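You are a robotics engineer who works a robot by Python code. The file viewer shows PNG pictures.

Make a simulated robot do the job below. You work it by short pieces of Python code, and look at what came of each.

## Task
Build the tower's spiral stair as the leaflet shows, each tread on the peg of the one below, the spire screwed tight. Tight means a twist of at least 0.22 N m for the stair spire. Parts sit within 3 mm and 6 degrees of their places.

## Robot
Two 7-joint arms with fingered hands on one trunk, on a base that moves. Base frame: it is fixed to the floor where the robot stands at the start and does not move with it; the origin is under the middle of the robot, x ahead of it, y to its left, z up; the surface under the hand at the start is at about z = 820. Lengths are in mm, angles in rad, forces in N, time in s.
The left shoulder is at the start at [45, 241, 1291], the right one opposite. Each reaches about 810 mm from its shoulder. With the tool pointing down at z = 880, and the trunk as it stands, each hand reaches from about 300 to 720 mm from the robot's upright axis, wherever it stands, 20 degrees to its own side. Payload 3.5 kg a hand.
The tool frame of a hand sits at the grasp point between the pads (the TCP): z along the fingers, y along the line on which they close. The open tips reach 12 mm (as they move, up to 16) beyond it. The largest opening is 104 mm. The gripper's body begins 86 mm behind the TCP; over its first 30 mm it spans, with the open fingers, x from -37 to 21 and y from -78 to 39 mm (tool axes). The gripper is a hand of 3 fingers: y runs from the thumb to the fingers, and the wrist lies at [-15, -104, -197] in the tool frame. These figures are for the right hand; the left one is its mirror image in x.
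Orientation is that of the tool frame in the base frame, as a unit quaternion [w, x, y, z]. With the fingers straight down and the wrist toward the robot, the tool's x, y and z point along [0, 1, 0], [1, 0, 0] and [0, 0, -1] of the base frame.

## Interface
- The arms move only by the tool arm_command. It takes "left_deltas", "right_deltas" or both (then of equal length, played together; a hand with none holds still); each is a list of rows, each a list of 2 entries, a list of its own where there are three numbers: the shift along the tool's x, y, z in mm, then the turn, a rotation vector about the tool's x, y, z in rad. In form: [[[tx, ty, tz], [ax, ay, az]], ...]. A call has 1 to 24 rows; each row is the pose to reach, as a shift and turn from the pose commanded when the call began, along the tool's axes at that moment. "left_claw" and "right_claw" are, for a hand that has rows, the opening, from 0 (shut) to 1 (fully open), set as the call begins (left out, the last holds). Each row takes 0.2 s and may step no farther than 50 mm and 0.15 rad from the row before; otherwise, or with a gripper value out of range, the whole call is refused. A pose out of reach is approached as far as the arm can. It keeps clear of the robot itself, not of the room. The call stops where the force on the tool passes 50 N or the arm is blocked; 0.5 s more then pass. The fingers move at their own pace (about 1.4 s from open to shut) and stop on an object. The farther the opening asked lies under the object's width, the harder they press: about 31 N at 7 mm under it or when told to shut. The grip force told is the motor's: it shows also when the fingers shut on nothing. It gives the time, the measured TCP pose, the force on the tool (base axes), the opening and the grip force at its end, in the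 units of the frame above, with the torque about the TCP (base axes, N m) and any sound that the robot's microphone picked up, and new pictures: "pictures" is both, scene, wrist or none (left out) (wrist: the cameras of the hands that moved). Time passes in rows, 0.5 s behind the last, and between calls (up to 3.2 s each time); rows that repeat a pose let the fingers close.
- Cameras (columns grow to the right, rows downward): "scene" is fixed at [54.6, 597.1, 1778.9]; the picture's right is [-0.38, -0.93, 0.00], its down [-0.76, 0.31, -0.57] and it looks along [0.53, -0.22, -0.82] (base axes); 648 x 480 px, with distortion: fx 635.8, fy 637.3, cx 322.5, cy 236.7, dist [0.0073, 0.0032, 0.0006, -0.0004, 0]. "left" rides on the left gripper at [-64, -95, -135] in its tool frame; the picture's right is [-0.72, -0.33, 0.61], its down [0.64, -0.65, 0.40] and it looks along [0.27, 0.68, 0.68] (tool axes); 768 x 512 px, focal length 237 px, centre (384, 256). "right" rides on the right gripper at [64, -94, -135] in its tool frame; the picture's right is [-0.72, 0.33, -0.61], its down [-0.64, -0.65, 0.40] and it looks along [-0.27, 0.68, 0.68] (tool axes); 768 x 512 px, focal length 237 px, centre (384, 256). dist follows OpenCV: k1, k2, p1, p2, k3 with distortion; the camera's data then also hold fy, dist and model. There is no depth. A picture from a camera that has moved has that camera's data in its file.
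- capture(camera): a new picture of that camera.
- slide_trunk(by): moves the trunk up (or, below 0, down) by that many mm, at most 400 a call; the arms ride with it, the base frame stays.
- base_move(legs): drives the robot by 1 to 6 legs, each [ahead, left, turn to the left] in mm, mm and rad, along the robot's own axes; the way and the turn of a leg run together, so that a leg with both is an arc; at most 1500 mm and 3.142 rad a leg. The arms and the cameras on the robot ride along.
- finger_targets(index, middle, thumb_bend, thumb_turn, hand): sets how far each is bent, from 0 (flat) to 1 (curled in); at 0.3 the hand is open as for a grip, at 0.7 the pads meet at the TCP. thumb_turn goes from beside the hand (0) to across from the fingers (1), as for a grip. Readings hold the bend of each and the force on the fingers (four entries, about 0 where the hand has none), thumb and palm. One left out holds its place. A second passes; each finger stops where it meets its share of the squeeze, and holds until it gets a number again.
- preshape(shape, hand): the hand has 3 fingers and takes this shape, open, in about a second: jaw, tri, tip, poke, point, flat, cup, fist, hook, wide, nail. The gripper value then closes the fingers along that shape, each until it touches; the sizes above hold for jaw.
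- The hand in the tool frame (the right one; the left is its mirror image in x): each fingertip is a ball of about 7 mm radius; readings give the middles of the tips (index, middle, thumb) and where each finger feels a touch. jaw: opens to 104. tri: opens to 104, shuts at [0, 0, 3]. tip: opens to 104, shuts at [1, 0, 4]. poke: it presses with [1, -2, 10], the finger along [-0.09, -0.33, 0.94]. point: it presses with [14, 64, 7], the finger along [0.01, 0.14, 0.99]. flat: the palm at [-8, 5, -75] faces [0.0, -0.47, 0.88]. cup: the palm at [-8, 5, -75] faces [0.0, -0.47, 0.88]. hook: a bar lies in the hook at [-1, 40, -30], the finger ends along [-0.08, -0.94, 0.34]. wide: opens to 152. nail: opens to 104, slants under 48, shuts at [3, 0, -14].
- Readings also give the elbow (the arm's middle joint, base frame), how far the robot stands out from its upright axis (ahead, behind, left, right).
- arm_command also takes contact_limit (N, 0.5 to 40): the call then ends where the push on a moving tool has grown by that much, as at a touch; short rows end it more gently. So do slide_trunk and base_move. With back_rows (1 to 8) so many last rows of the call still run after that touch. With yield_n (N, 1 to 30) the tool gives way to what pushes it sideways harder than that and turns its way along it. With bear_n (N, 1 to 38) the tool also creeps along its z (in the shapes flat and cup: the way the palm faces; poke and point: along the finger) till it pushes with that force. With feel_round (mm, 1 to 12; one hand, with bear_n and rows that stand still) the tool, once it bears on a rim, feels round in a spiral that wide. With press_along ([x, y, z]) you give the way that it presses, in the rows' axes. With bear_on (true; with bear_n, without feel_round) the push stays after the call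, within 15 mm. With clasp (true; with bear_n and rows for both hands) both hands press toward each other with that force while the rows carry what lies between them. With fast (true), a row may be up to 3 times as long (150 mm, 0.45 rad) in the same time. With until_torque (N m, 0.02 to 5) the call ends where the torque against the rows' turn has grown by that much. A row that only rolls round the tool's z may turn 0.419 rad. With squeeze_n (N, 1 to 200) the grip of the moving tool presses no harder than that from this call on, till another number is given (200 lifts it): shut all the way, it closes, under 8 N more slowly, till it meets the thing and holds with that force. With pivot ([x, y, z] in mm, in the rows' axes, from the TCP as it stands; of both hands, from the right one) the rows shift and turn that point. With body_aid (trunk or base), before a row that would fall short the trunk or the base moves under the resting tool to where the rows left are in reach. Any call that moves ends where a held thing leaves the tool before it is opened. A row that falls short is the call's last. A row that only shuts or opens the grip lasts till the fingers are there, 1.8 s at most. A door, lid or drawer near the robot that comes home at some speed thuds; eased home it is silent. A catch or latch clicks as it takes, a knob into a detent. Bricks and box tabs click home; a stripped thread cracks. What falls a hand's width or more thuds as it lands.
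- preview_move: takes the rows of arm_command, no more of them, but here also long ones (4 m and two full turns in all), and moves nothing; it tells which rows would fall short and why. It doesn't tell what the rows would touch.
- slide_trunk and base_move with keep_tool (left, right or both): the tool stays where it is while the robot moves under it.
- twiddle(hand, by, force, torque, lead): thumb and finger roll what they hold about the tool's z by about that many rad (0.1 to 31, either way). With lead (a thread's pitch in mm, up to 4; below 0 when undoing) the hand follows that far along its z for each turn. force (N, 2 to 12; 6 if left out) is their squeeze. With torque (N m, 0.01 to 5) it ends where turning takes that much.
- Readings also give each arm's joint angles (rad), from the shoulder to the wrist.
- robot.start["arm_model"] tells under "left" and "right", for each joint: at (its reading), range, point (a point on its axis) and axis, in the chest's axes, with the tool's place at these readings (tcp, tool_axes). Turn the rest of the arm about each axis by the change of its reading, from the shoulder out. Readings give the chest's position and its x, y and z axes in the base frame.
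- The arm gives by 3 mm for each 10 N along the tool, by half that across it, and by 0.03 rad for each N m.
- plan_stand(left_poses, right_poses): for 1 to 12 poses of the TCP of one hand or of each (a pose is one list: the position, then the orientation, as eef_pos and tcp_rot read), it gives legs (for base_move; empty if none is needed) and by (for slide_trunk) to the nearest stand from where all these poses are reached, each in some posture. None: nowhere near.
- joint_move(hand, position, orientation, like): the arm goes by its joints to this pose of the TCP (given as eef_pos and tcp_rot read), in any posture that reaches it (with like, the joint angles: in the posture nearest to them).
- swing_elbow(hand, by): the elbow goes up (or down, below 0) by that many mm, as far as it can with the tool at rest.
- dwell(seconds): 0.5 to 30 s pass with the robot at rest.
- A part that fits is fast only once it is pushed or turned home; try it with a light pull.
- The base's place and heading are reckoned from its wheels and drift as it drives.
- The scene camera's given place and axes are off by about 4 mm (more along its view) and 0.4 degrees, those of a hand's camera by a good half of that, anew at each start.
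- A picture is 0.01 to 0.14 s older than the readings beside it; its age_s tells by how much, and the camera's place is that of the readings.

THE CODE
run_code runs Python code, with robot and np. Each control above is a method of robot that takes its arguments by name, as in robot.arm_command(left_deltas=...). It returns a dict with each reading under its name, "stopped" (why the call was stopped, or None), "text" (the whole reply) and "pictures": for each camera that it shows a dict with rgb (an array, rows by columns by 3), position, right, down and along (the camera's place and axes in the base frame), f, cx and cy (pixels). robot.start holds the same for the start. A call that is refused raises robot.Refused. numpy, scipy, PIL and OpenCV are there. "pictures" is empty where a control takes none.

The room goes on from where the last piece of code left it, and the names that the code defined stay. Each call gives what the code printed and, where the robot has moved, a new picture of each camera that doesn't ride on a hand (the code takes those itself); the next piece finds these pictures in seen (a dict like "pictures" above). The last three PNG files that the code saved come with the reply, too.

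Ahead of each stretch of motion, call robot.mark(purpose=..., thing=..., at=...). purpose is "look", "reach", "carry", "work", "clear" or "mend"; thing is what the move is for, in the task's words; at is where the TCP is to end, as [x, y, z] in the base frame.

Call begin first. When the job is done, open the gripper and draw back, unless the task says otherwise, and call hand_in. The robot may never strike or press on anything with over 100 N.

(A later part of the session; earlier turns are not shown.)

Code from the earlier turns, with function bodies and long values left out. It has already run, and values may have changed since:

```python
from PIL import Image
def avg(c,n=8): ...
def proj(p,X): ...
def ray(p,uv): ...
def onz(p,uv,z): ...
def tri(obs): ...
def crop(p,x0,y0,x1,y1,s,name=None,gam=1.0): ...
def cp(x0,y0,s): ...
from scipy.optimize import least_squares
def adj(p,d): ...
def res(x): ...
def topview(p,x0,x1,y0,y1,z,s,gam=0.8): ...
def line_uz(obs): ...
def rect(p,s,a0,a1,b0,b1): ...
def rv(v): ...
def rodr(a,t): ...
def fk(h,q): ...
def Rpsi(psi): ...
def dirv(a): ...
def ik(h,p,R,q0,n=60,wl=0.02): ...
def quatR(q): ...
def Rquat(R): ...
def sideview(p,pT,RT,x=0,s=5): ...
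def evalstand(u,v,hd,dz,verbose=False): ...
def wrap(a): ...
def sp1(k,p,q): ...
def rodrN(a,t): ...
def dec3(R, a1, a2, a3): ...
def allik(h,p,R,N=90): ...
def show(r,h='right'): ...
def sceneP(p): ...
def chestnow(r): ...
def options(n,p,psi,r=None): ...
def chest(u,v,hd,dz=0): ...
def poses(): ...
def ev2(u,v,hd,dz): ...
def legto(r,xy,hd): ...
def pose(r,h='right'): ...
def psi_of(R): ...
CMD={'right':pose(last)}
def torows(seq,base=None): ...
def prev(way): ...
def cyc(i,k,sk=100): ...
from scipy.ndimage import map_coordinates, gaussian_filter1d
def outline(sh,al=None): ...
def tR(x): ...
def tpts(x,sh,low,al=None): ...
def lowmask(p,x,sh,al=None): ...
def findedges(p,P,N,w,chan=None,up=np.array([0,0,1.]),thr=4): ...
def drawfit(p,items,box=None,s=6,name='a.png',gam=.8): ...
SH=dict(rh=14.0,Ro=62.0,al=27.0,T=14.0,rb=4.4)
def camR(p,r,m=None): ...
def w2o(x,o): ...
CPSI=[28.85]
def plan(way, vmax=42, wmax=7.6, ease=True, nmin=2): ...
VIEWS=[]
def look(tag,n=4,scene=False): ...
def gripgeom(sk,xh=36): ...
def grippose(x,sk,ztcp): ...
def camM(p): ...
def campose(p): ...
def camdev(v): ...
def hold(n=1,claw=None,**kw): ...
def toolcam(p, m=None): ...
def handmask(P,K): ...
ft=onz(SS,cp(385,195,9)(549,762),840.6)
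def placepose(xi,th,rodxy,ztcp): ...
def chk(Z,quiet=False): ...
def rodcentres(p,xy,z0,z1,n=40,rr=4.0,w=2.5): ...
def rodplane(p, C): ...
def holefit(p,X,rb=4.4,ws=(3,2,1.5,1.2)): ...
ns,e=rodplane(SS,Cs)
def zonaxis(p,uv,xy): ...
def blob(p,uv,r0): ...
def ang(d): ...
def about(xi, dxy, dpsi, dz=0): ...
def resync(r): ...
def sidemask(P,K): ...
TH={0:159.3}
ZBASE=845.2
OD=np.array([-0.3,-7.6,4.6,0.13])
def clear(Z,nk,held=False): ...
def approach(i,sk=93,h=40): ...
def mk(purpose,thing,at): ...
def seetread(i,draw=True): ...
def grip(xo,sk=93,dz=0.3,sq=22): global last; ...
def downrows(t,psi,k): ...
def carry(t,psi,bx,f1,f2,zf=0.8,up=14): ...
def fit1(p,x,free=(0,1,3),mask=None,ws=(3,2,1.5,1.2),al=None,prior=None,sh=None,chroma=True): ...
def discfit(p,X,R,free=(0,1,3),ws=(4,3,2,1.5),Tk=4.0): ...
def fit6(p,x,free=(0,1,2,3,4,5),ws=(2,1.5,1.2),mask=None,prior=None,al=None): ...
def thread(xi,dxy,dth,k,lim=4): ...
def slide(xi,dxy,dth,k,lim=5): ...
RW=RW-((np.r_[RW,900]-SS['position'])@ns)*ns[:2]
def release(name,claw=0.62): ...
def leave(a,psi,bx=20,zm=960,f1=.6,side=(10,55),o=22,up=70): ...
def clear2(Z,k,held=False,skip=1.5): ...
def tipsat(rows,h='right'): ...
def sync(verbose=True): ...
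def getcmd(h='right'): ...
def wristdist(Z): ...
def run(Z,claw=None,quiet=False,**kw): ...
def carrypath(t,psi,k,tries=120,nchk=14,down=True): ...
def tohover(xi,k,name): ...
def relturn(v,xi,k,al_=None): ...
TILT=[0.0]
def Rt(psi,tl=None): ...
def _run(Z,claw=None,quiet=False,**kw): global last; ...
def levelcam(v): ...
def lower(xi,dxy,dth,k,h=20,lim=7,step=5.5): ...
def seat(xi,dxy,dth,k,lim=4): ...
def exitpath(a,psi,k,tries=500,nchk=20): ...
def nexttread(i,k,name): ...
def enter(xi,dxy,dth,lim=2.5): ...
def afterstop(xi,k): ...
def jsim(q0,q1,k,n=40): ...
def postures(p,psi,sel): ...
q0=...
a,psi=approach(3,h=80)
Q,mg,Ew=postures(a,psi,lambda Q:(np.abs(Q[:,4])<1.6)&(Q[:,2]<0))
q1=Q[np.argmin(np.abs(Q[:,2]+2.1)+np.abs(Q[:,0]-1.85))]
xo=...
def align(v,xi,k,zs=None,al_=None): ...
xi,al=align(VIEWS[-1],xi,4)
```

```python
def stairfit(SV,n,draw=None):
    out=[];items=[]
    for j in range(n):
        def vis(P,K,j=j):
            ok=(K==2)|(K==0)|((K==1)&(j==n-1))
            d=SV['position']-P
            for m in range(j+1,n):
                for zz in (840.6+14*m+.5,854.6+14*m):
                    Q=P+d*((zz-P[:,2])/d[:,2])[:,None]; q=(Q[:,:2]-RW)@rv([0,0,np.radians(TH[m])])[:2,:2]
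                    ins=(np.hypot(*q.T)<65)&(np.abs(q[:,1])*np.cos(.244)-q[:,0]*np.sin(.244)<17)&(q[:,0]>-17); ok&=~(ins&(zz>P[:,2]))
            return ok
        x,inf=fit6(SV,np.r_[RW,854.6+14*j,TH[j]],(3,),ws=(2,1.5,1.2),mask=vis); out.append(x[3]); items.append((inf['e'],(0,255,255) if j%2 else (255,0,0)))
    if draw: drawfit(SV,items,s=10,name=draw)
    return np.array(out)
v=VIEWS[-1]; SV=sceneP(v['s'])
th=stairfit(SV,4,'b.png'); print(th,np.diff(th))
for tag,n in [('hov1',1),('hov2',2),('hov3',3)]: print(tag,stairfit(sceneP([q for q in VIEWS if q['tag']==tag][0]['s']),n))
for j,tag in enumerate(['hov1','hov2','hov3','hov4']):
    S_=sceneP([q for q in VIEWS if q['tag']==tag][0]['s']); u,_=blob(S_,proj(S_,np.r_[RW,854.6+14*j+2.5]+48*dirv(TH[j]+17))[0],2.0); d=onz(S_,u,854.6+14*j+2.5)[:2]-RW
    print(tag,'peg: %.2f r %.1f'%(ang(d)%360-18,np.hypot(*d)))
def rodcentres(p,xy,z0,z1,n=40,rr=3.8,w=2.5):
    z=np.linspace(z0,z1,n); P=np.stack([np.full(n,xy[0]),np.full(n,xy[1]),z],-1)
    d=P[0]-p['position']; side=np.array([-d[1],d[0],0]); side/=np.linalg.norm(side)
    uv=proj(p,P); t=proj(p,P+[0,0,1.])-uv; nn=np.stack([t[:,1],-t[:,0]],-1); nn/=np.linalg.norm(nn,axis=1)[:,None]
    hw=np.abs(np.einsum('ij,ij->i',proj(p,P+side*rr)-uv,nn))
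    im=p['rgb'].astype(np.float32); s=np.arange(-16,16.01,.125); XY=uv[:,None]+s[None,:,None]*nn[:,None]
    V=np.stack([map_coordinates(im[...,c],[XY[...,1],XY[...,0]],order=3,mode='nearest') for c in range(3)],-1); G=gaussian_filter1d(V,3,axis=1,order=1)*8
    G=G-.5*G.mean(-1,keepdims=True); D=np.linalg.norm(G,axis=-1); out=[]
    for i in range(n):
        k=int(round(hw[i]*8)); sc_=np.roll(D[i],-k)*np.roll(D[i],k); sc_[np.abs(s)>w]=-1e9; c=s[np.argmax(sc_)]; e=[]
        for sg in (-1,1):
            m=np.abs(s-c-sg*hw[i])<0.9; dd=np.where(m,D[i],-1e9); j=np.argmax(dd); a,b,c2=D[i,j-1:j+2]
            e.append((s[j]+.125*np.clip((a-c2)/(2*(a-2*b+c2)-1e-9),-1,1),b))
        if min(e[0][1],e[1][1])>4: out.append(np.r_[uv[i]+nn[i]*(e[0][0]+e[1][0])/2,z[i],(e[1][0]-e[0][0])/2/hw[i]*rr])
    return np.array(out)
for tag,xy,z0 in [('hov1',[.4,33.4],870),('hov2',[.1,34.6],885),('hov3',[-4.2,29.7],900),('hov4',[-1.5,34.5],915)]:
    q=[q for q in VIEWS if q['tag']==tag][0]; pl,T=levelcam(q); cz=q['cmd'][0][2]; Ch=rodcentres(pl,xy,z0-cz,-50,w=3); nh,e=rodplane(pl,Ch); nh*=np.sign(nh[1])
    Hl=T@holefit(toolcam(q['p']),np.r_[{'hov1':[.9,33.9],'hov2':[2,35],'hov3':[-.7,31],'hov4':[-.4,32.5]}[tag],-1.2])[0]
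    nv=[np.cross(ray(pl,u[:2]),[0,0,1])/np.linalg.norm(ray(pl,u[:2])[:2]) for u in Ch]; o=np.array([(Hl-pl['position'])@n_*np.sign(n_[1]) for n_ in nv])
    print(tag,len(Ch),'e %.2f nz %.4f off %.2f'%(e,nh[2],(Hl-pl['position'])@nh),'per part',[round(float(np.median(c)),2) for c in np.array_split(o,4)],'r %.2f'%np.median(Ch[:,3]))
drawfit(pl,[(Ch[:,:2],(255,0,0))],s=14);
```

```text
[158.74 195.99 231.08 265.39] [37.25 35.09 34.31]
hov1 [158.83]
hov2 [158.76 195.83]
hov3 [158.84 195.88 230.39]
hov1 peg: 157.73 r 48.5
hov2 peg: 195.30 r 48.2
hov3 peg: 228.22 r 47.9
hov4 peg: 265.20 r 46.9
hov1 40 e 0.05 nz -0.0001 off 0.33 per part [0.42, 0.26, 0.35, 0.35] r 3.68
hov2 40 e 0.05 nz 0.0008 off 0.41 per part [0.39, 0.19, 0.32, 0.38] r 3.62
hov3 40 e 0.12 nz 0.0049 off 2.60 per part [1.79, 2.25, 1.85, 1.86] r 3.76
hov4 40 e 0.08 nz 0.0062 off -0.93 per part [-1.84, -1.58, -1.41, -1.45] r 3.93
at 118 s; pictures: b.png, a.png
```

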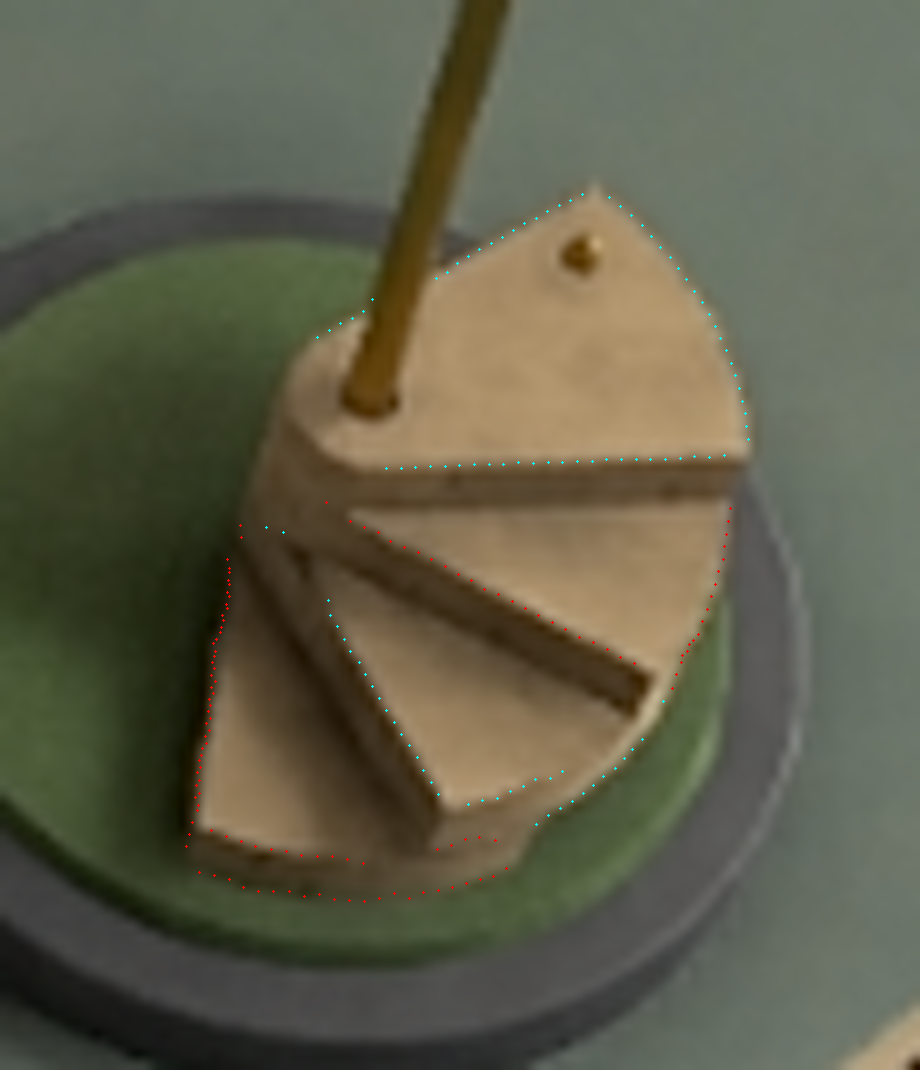

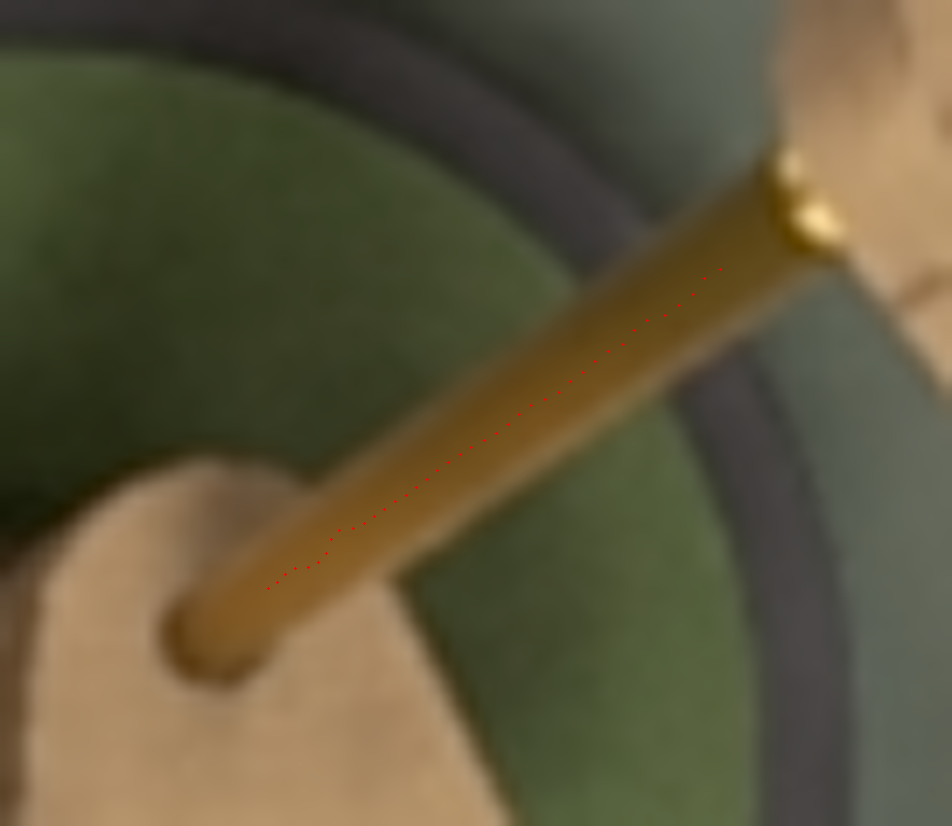

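```python
TH[3]=265.3; TH[2]=230.5
def mvtool(lat,along):
    return (rv([0,0,np.radians(CPSI[0])])@(-lat*np.array([.31,.951,0])-along*np.array([.951,-.31,0])))[:2]
xi=np.r_[-.5,32.5,-0.8,-92.6,0,0]
if enter(xi,mvtool(-1.75,-0.85),-2.9): x4,dth=lower(xi,[0,0],0,4)
else: xi2,al2=afterstop(xi,4)
```

```text
stop: stopped in row 10 (right hand): the force on the tool changed by as much as was asked; the commanded pose now lies on the row's line, as far along as the tool got | t 120.7
 pos [522.5, 165.0, 1034.1] psi 34.46 zaxis [-0. -0. -1.] F [0.1, -0.7, 0.9] T [0.06, 0.01, -0.01] open 34.7 grip 29.5
 q [2.094, 2.128, -1.651, 1.588, 1.747, -1.325, -0.66] elbow [179.0, 134.1, 1162.3] chest [22.9, 634.9, 1221.3]
 tips [[5.3, 23.0, 3.6], [-11.6, 27.1, 4.2], [-0.4, -30.3, 2.4]] ff [18.2, 10.3, 0.0, 0.0, 27.6, 0.1]
  ['right_touch: [[4.2, 19.5, 3.9], [-11.4, 21.9, 3.5], [-2.7, -25.5, 2.6]]', "right joints allow a turn about the tool's z of: [2.443, -1.396]", "stopped in row 10 (right hand): the force on the tool changed by as much as was asked; the commanded pose now lies on the row's line, as far along as the tool got"]
 meas-cmd [0.14 0.5  2.3 ] [-0.1   0.05 -0.03]
 sync: moved [ 0.06 -0.09  2.2 ] psi 34.49 -> 34.50 tilt [ 0.  0. -0.]
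 entry at 1044.8
 cam-cmd [0.95 0.18 0.96] [-0.1   0.12  0.14]
 in hand [ -0.79  31.95   1.13 -92.13  -1.07   3.29] med 0.16 | rod n=40 e=0.08 nz -0.0000
 LATERAL -0.26 | along by disc 1.01, by top tread 0.48 (biases removed) | turn by hand camera -0.77
 scene: hole r 4.35 e 0.05 off 0.16 | outline off 0.16 med 0.11 n 98 | rod shift [-0.17 -0.06  0.06]
   weights lat 0.53 along 0.85 -> ALONG 0.35 (outline) 0.35 (hole); by height: lat -0.83 along 0.34
   top tread [502.51 193.76 896.6  264.56] med 0.19 held 301.84 TURN by scene -1.28
6dof free [ -1.02  32.02   1.53 -92.12  -1.67   3.15]
at 121 s; pictures: scene, a.png
```

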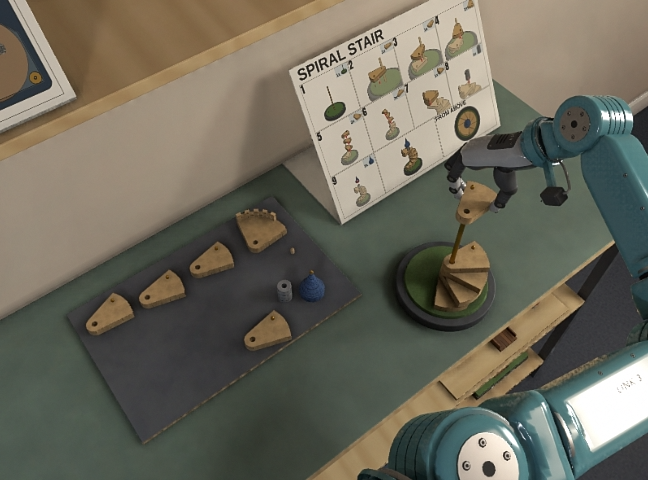

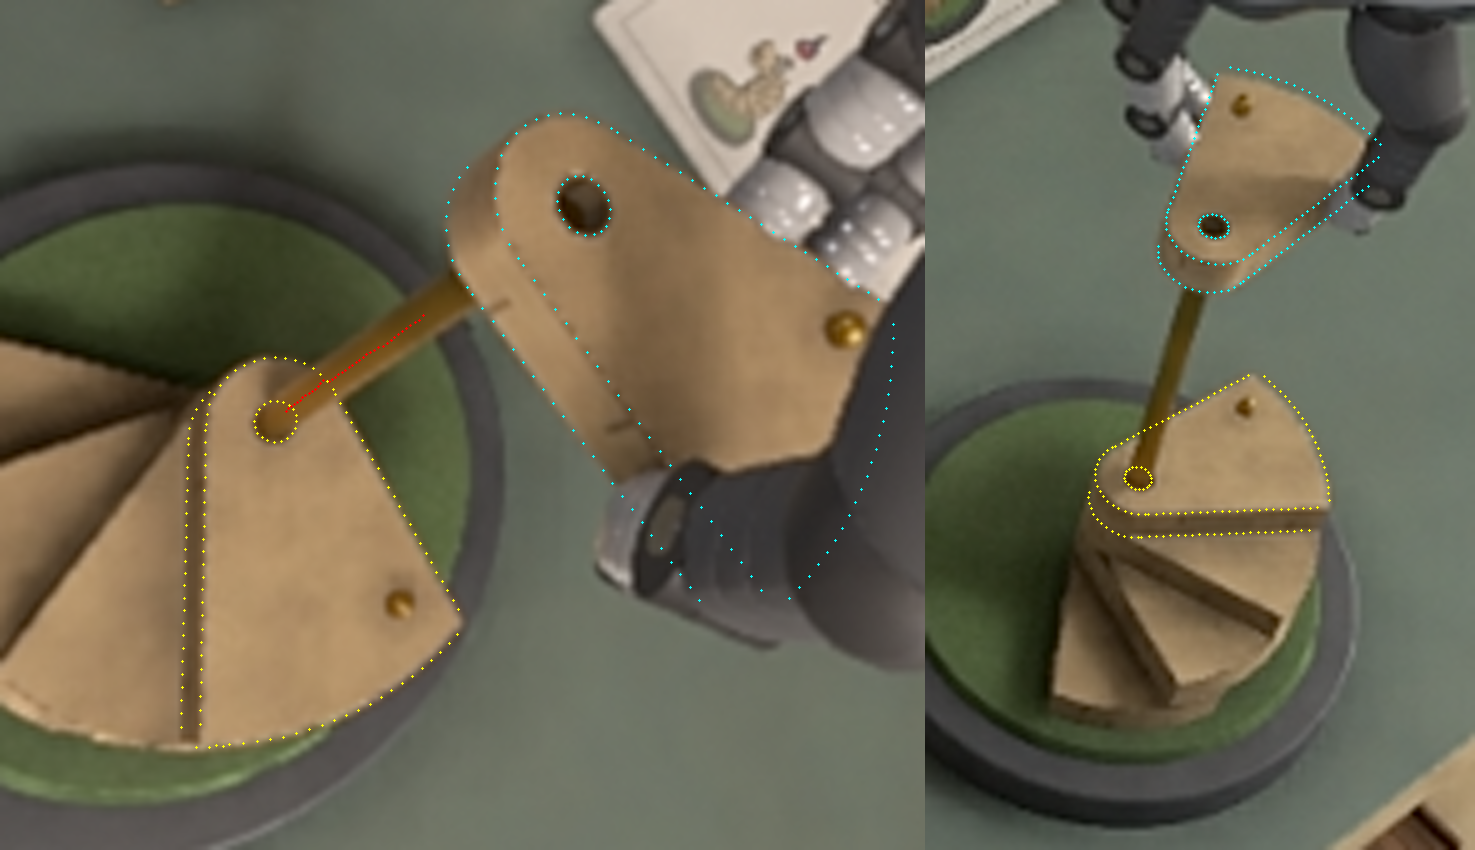

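```python
def unbind(x6,b,dxy,dpsi=0):
    ht=np.array([x6[1]+.5,x6[0],-x6[2]+8]); p0=CMD['right'][0]; ps=CPSI[0]; b0=TILT[0]; H=p0+Rt(ps)@ht
    Z=[np.r_[H+np.r_[dxy,0]*f-Rt(ps+dpsi*f,b0+b*f)@ht,ps+dpsi*f,b0+b*f] for f in (.5,1)]
    Z+=[np.r_[Z[-1][:3]-[0,0,d],Z[-1][3:]] for d in (1.5,4,7,11,15)]
    r=run(np.array(Z),contact_limit=3.5); return not r['stopped']
mk('mend','fifth tread',CMD['right'][0]-[0,0,15])
if unbind(xi2,-2.8,mvtool(-.3,.3)):
    mk('carry','fifth tread',np.r_[CMD['right'][0][:2],916]); xi=np.r_[-.6,32.1,-0.8,-92.4,0,0]; x4,dth=lower(xi,[0,0],0,4)
else: xi2,al2=afterstop(xi,4)
```

```text
stop: stopped in row 5 (right hand): the force on the tool changed by as much as was asked; the commanded pose now lies on the row's line, as far along as the tool got | t 122.3
 pos [522.3, 165.5, 1034.0] psi 34.46 zaxis [ 0.03 -0.04 -1.  ] F [0.0, 1.5, 1.5] T [0.02, -0.01, -0.04] open 33.4 grip 30.6
 q [2.086, 2.15, -1.648, 1.639, 1.714, -1.29, -0.648] elbow [170.2, 136.9, 1161.5] chest [23.0, 635.0, 1221.3]
 tips [[5.3, 21.3, 2.4], [-11.3, 25.2, 2.8], [1.0, -27.6, 3.7]] ff [16.7, 8.6, 0.1, 0.0, 25.1, 0.0]
  ['right_touch: [[4.7, 17.1, 3.1], [-11.6, 19.6, 3.6], [1.0, -27.1, 2.7]]', "right joints allow a turn about the tool's z of: [2.443, -1.396]", "stopped in row 5 (right hand): the force on the tool changed by as much as was asked; the commanded pose now lies on the row's line, as far along as the tool got"]
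 meas-cmd [ 0.47  0.57 13.42] [ 0.23  0.09 -0.03]
 sync: moved [-0.17  0.07 13.59] psi 34.50 -> 34.50 tilt [-2.31 -1.59  0.  ]
 cam-cmd [0.36 0.69 0.33] [0.11 0.09 0.03]
 in hand [ -2.54  31.29   0.14 -92.79   0.14   1.92] med 0.13 | rod n=40 e=0.08 nz -0.0000
 LATERAL 0.18 | along by disc -0.21, by top tread -0.84 (biases removed) | turn by hand camera -0.04
 scene: hole r 4.35 e 0.04 off -1.06 | outline off -0.87 med 0.15 n 112 | rod shift [-0.19 -0.04  0.08]
   weights lat 0.59 along 0.81 -> ALONG -1.20 (outline) -1.44 (hole); by height: lat -0.05 along -1.41
   top tread [502.5  193.65 896.6  264.57] med 0.19 held 301.92 TURN by scene -1.35
6dof free [ -2.54  31.28   0.12 -92.73   0.44   2.13]
at 122 s; pictures: scene, a.png
```

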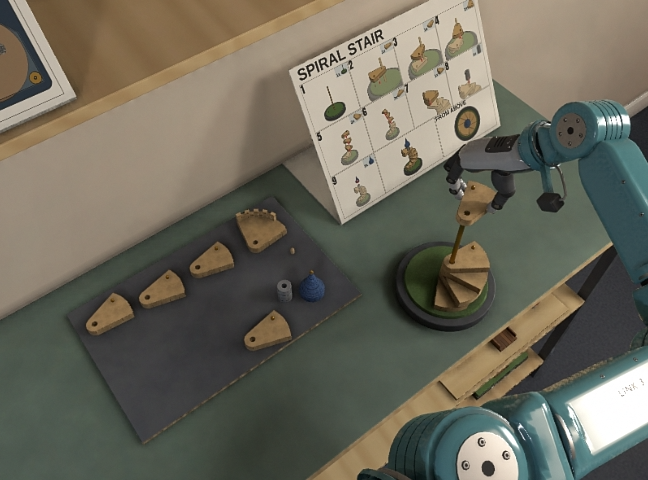

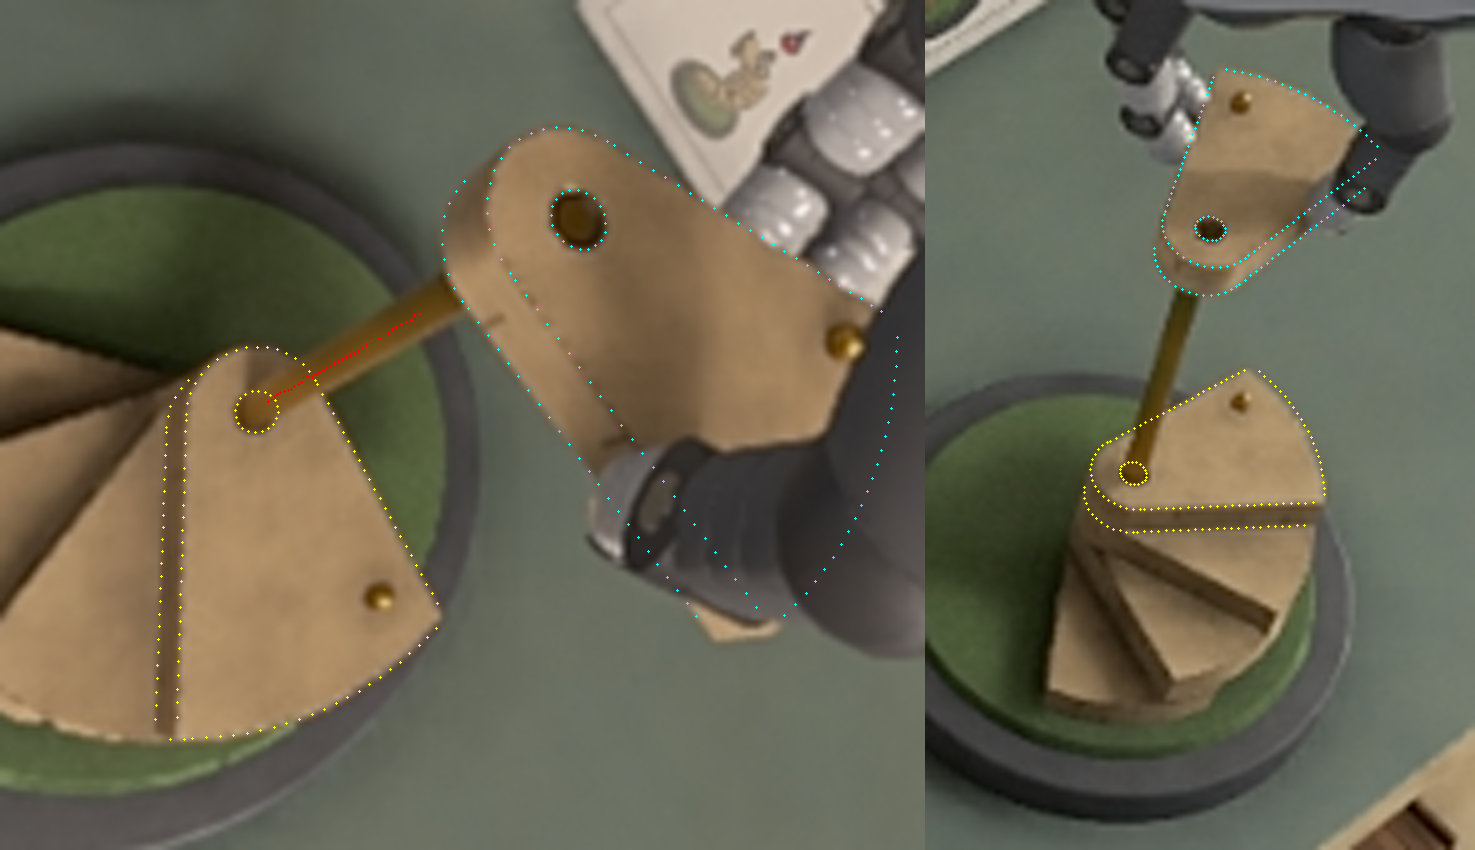

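```python
xi=np.r_[-2.5,31.3,-1.4,-92.7,0,0]
t,psi=about(xi,mvtool(-0.2,-1.0),0)
r=run(np.array([np.r_[t[:2],t[2]-d,psi] for d in (0.2,1.2,3,6,10,15)]),contact_limit=4); print(r['right_bend'])
if not r['stopped']:
    mk('carry','fifth tread',np.r_[CMD['right'][0][:2],916]); x4,dth=lower(xi,[0,0],0,4)
else: xi2,al2=afterstop(xi,4)
```

```text
stop: stopped in row 6 (right hand): the force on the tool changed by as much as was asked; the commanded pose now lies on the row's line, as far along as the tool got | t 124.2
 pos [521.8, 166.9, 1022.2] psi 34.46 zaxis [ 0.03 -0.04 -1.  ] F [-0.7, 3.1, -1.3] T [0.01, -0.05, -0.06] open 32.6 grip 30.0
 q [2.086, 2.157, -1.684, 1.644, 1.714, -1.257, -0.656] elbow [167.6, 136.0, 1161.7] chest [22.9, 635.2, 1221.3]
 tips [[5.3, 21.3, 2.4], [-10.5, 22.9, 3.1], [-0.9, -27.2, 3.0]] ff [17.0, 9.2, 0.0, 0.1, 25.7, 0.0]
  ['right_touch: [[4.4, 17.3, 3.3], [-12.1, 20.9, 4.9], [0.5, -25.6, 4.0]]', "right joints allow a turn about the tool's z of: [2.443, -1.571]", "stopped in row 6 (right hand): the force on the tool changed by as much as was asked; the commanded pose now lies on the row's line, as far along as the tool got"]
 meas-cmd [-0.77  1.42  3.03] [ 0.23  0.09 -0.04]
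 sync: moved [-0.07 -0.06  3.17] psi 34.50 -> 34.50 tilt [-2.31 -1.59  0.  ]
[0.6, 0.58, 0.55, 1.0]
 cam-cmd [-0.06  1.52  0.57] [0.29 0.13 0.  ]
 in hand [ -3.65  29.58   0.63 -90.8    0.16   3.14] med 0.15 | rod n=40 e=0.06 nz -0.0000
 LATERAL -0.32 | along by disc -0.27, by top tread -0.93 (biases removed) | turn by hand camera -2.06
 scene: hole r 3.77 e 0.14 off 1.18 | outline off -0.49 med 0.14 n 97 | rod shift [-0.17  0.03  0.15]
   weights lat 0.59 along 0.80 -> ALONG -0.37 (outline) 1.70 (hole); by height: lat 0.08 along -1.01
   top tread [502.57 193.96 896.6  264.67] med 0.22 held 302.93 TURN by scene -2.25
6dof free [ -3.32  29.24  -0.44 -89.9    2.72   4.63]
at 124 s; pictures: scene, a.png
```

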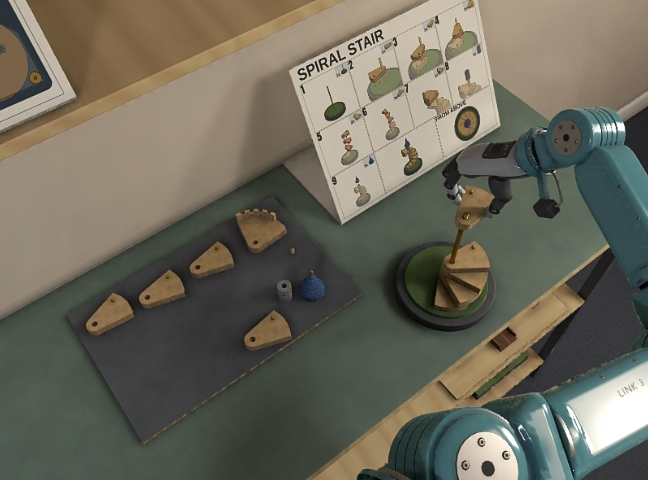

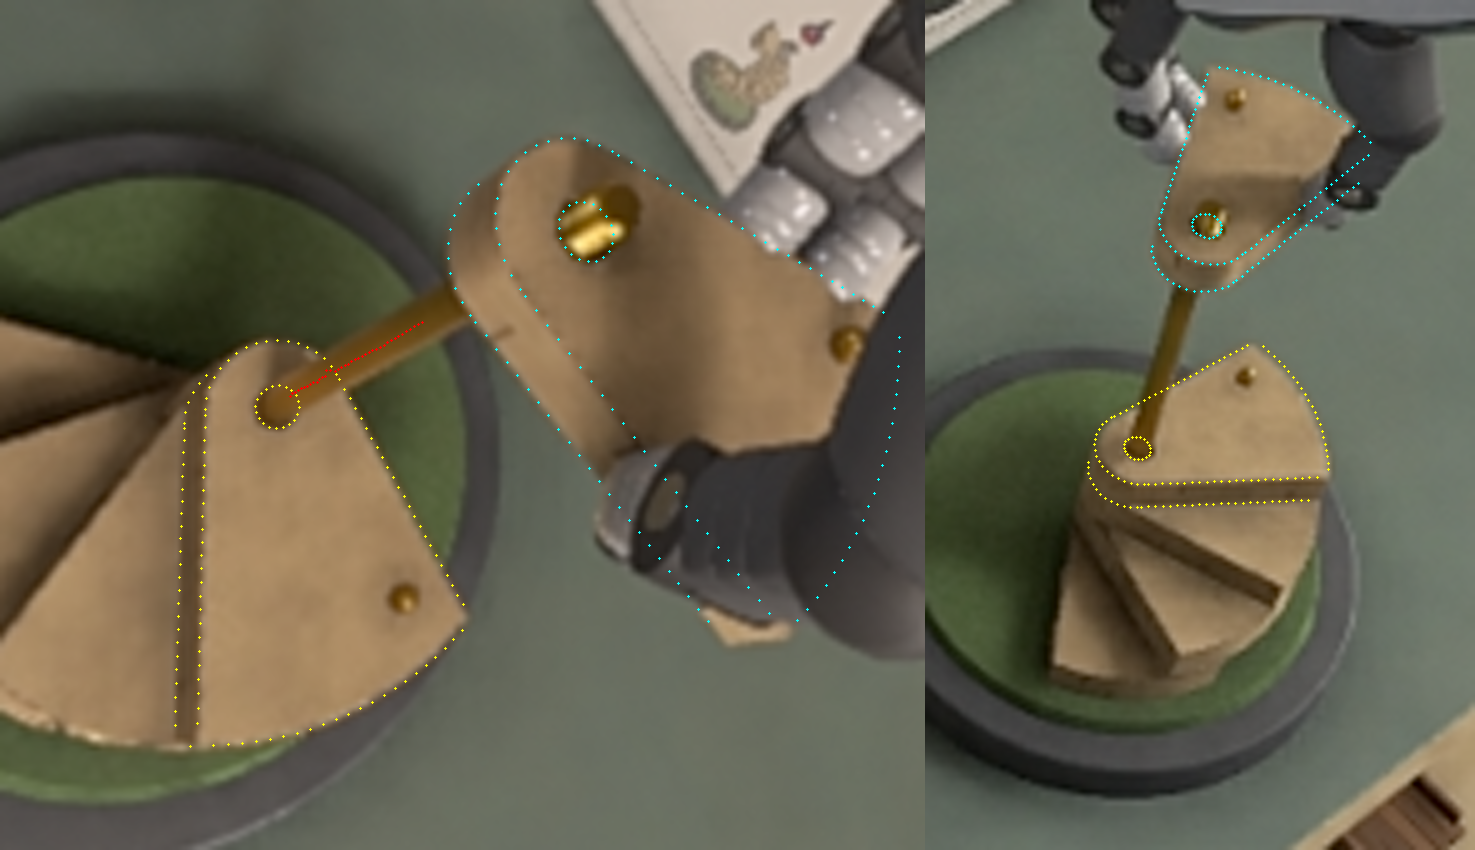

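```python
def fit2cam(v,x0,ws=(2.5,1.5,1.2),nohole=True,al=None):
    # tread pose in the level hand frame, from both cameras (the scene gives angles, with a free shift)
    pl,T=levelcam(v); SV=sceneP(v['s']); ps=psi_of(v['cmd'][1]); cz=v['cmd'][0][2]
    x=np.r_[x0,RW].astype(float)
    sx=lambda y: np.r_[y[6:8],cz+y[2]-OD[2]+2.5,y[3]+ps-OD[3],y[4],y[5]]
    for w in ws:
        D=[]
        for p,xx in ((pl,x[:6]),(SV,sx(x))):
            low=lowmask(p,xx,SH,al); P,N,K=tpts(xx,SH,low,al); e,n,ok,b=findedges(p,P,N,w,chan=[2,-1.7,-0.3],thr=5); ok&=K!=4
            Pt,Nt,_=tpts(xx,SH,[],al); et,nt,okt,bt=findedges(p,Pt,Nt,w,chan=[.5,.4,.1],thr=3); okt&=low; D.append((p,low,e,n,ok,et,nt,okt))
        def f(y):
            o=[]
            for (p,low,e,n,ok,et,nt,okt),xx in zip(D,(y[:6],sx(y))):
                o+=[np.einsum('ij,ij->i',proj(p,tpts(xx,SH,low,al)[0])-e,n)[ok],np.einsum('ij,ij->i',proj(p,tpts(xx,SH,[],al)[0])-et,nt)[okt]]
            return np.concatenate(o)
        s_=least_squares(f,x,loss='cauchy',f_scale=.25); x=s_.x
    return x,np.median(np.abs(s_.fun))
for q in VIEWS:
    if q['tag'] in ('hov2','ent2b','hov3','hov4','ent4'):
        x0={'hov2':[2,35,-2,-94.5,0,0],'ent2b':[2.5,34,-.4,-94,0,5],'hov3':[-.7,31,-1,-91.5,0,1],'hov4':[-.5,32.4,-1,-92.5,0,0],'ent4':[-2,31,-.5,-92,0,1]}[q['tag']]
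        print(q['tag'],*fit2cam(q,x0,ws=(4,2.5,1.5,1.2)))
v=VIEWS[-1]; Image.fromarray(np.hstack([crop(v['p'],325,275,405,375,9,None,.7),crop(v['s'],450,175,510,235,15,None,.7)])).save('a.png')
```

```text
hov2 [  1.79  34.84  -2.3  -93.28  -0.42   1.64 502.06 193.54] 0.10825336835996238
ent2b [  2.52  33.82  -0.51 -93.37   0.09   5.85 501.36 192.75] 0.10997023213102602
hov3 [ -0.96  30.83  -0.66 -91.39  -1.11   1.99 503.61 194.83] 0.11985904688209659
hov4 [ -0.59  32.34  -0.79 -92.63  -1.24   0.07 503.76 190.31] 0.12818007045636692
ent4 [ -1.02  31.91   1.66 -92.18  -1.59   3.57 502.73 193.66] 0.16992293430073646
ent4 [ -2.33  31.08  -1.8  -92.36   1.61   0.32 501.69 192.95] 0.0956284659318063
ent4 [ -3.27  29.49  -1.26 -90.91   0.83   0.73 502.06 192.91] 0.11781730470626697
at 124 s; pictures: a.png
```

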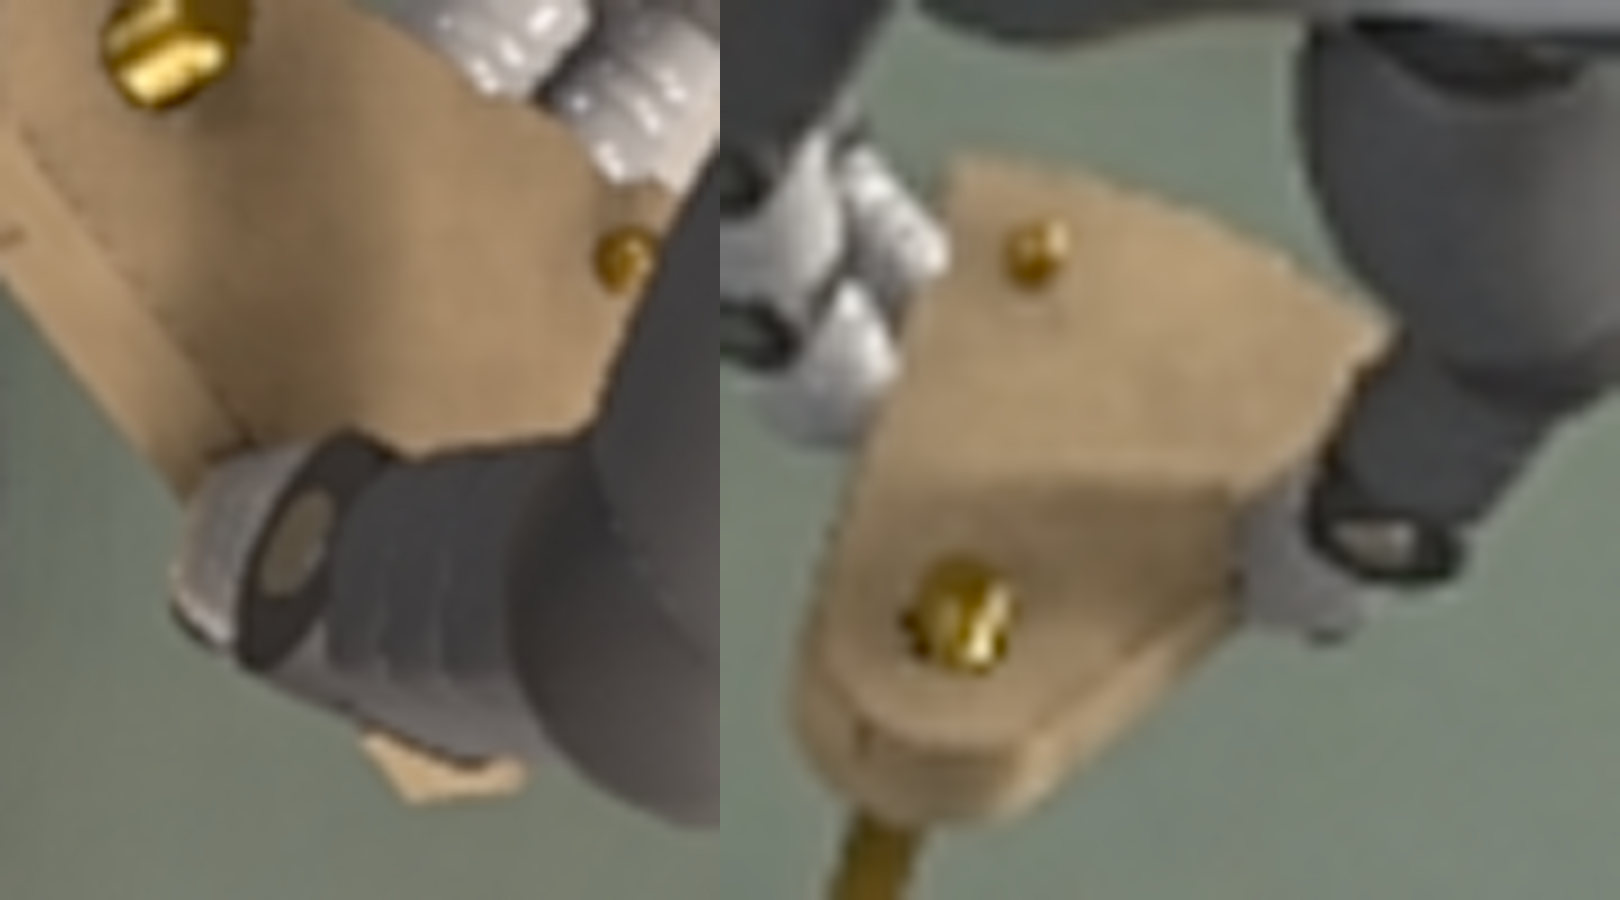

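```python
ht=np.array([30,-3.3,8.]); p0=CMD['right'][0]; ps=CPSI[0]; H=p0+Rt(ps)@ht; dxy=mvtool(-0.3,-0.2)
Z=[np.r_[H+np.r_[dxy,0]*f-Rt(ps,-2.8+1.2*f)@ht,ps,-2.8+1.2*f] for f in (.5,1)]
Z+=[np.r_[Z[-1][:3]-[0,0,d],Z[-1][3:]] for d in (1.5,4,8,12,17,22,27,32)]
r=run(np.array(Z),claw=0.0,squeeze_n=18,contact_limit=6)
v=look('ent4d',scene=True); camdev(v); x2,e=fit2cam(v,[-3,29.8,-1,-91.3,0,2]); print(x2,e)
a=crop(v['p'],280,225,420,385,6,None,.8); b=crop(v['s'],430,180,510,300,8,None,.8); Image.fromarray(np.hstack([a,b])).save('a.png')
```

```text
stop: None | t 126.6
 pos [522.3, 166.8, 989.9] psi 34.31 zaxis [ 0.02 -0.02 -1.  ] F [-0.4, 1.8, 0.5] T [-0.01, 0.0, -0.01] open 34.6 grip 17.6
 q [2.094, 2.169, -1.785, 1.623, 1.728, -1.176, -0.696] elbow [165.9, 137.8, 1154.9] chest [23.0, 634.9, 1221.3]
 tips [[6.8, 20.1, 2.9], [-12.2, 24.0, 2.7], [-1.5, -28.1, 2.8]] ff [9.2, 6.4, 0.1, 0.1, 15.5, 0.0]
  ['right_touch: [[6.2, 15.7, 3.6], [-13.0, 21.3, 4.7], [-2.3, -26.0, 3.3]]', "right joints allow a turn about the tool's z of: [2.618, -2.269]"]
 meas-cmd [-0.42  1.2   0.19] [-0.04 -0.2  -0.19]
 cam-cmd [0.83 0.47 0.2 ] [ 0.02 -0.03 -0.12]
[ -4.12  28.45  -1.15 -89.51   1.     1.83 502.73 190.93] 0.14830417542849486
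at 127 s; pictures: scene, a.png
```

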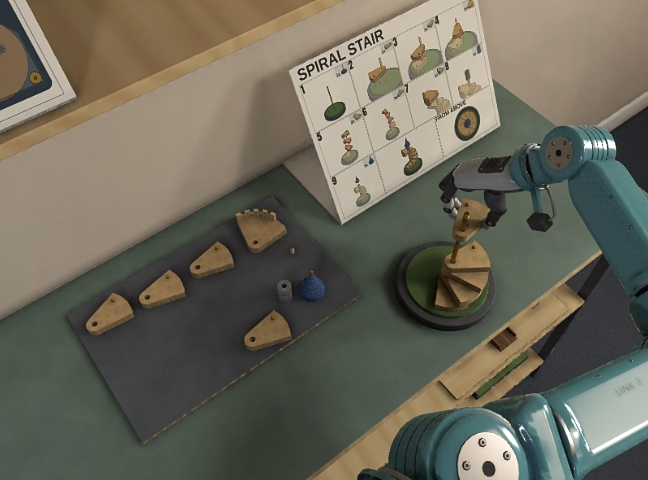

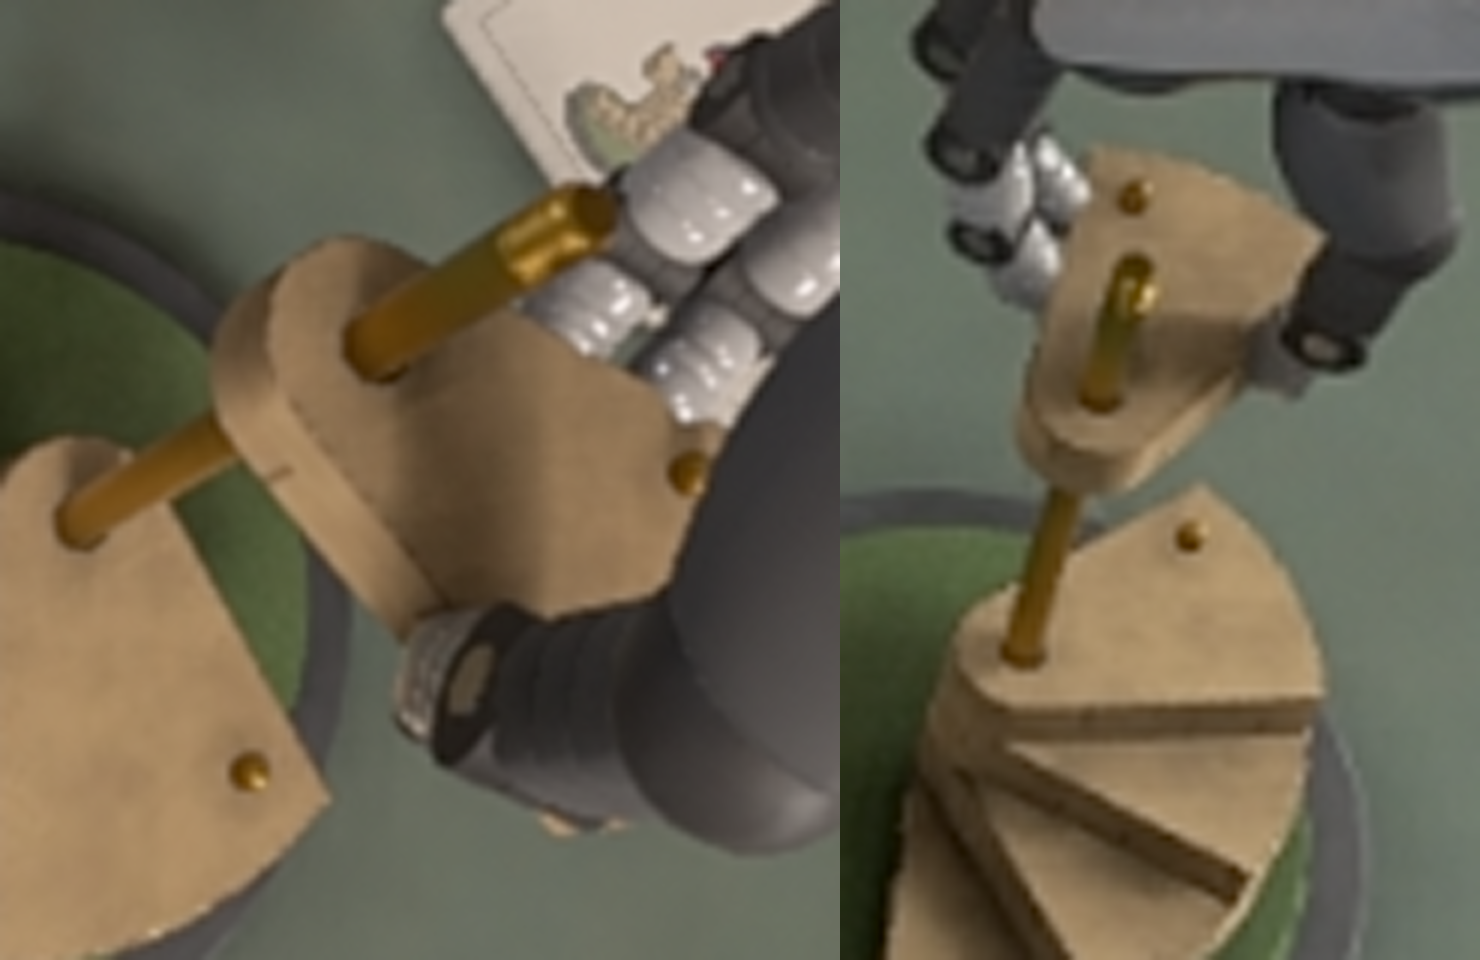

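```python
xi=np.r_[-4.1,28.5,-1.2,-89.6,0,0]; mk('carry','fifth tread',np.r_[CMD['right'][0][:2],916])
x4,dth=lower(xi,[0,0],-3.0,4,lim=6)
x2,e=fit2cam(VIEWS[-1],np.r_[x4[:4],0,2]); print(x2,e,'abs',x2[3]+CPSI[0]+360)
```

```text
stop: None | t 129.2
 pos [521.4, 165.4, 935.9] psi 31.69 zaxis [ 0.01 -0.02 -1.  ] F [-0.5, 0.9, -0.2] T [0.02, 0.03, 0.01] open 34.9 grip 17.4
 q [2.142, 2.199, -1.957, 1.602, 1.695, -1.033, -0.714] elbow [161.3, 142.4, 1139.9] chest [22.9, 635.0, 1221.4]
 tips [[6.8, 20.1, 2.9], [-11.0, 22.9, 2.8], [-0.2, -27.7, 2.5]] ff [10.1, 5.4, 0.0, 0.0, 14.9, 0.1]
  ['right_touch: [[5.4, 16.0, 2.5], [-12.1, 20.2, 4.0], [-0.2, -26.8, 3.1]]', "right joints allow a turn about the tool's z of: [3.316, -2.269]"]
 meas-cmd [-0.18  0.79 -0.5 ] [0.15 0.07 0.19]
 cam-cmd [ 0.22 -0.69  0.33] [ 0.12 -0.    0.13]
 6dof [ -3.05  29.1   -1.91 -88.82  -1.81   1.66]
 in hand [ -3.59  29.11  -1.2  -90.55] by own peg -91.42 r 47.6 | top tread [ -4.64  29.57 -35.2  233.52] med 0.17 turn needed: outline 0.07 peg 0.94; by record 0.35
[ -3.29  29.03  -1.77 -89.92   1.39   1.88 502.7  191.18] 0.1474504966763024 abs 301.5790825891105
at 129 s; pictures: scene, a.png
```

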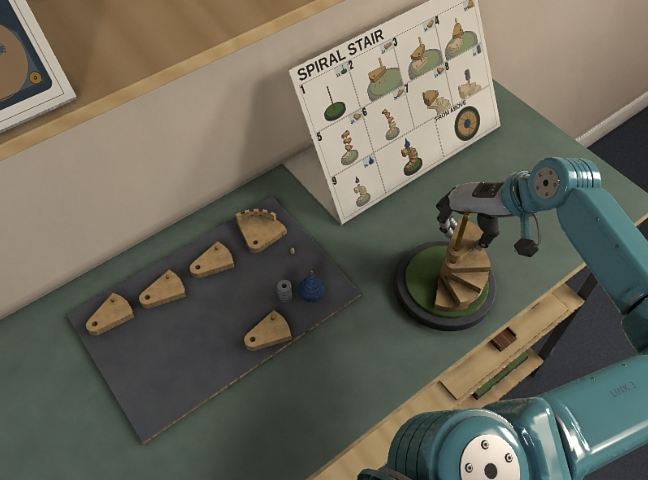

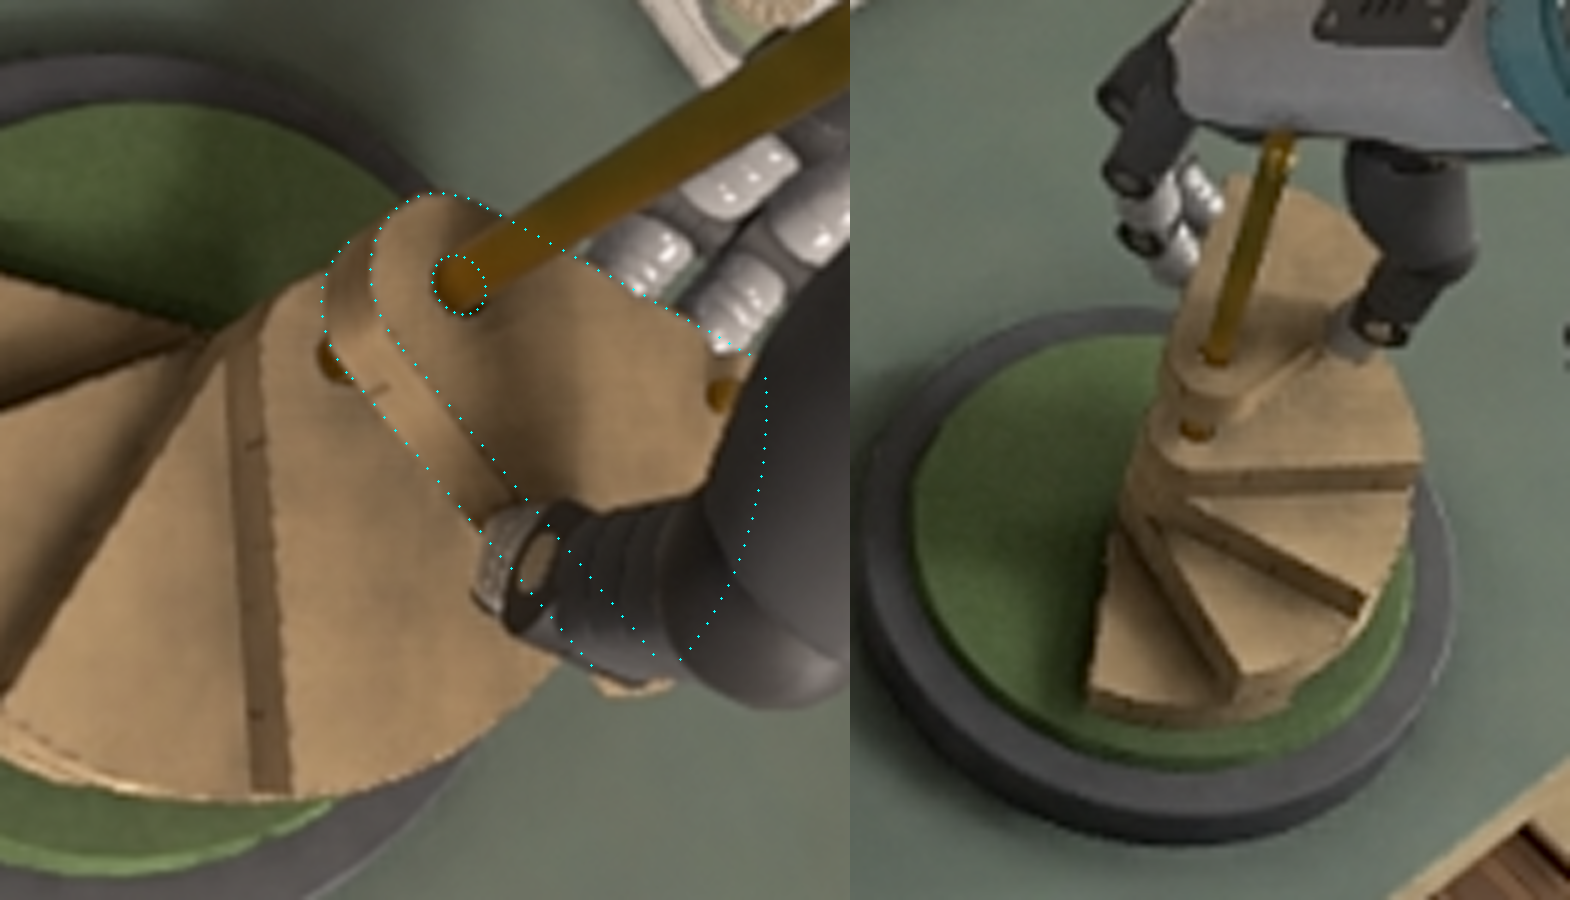

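```python
r=seat(x4,[0,0],0.7,4)
```

```text
stop: None | t 131.9
 pos [521.8, 165.6, 913.2] psi 32.26 zaxis [ 0.01 -0.02 -1.  ] F [-0.8, -0.3, 1.5] T [0.01, -0.02, -0.02] open 35.1 grip 17.9
 q [2.164, 2.196, -2.033, 1.573, 1.707, -0.984, -0.759] elbow [162.8, 141.1, 1134.1] chest [22.8, 634.9, 1221.4]
 tips [[6.8, 20.1, 2.9], [-11.0, 22.9, 2.8], [1.3, -28.4, 3.4]] ff [10.1, 5.2, 0.1, 0.0, 15.3, 0.0]
  ['right_touch: [[6.2, 16.0, 3.3], [-12.4, 20.2, 4.3], [0.7, -26.8, 2.5]]', "right joints allow a turn about the tool's z of: [3.316, -2.269]"]
 meas-cmd [-0.06  0.76  0.3 ] [0.24 0.03 0.06]
 seat expected 916.4, now 913.2
 cam-cmd [ 0.72 -0.67  0.96] [0.17 0.13 0.09]
 held [ -0.81  28.63  -3.08 -92.85] lower [ -0.81  28.63 -19.27 232.89] step: 16.2 mm 34.3 deg
at 132 s; pictures: scene, a.png
```

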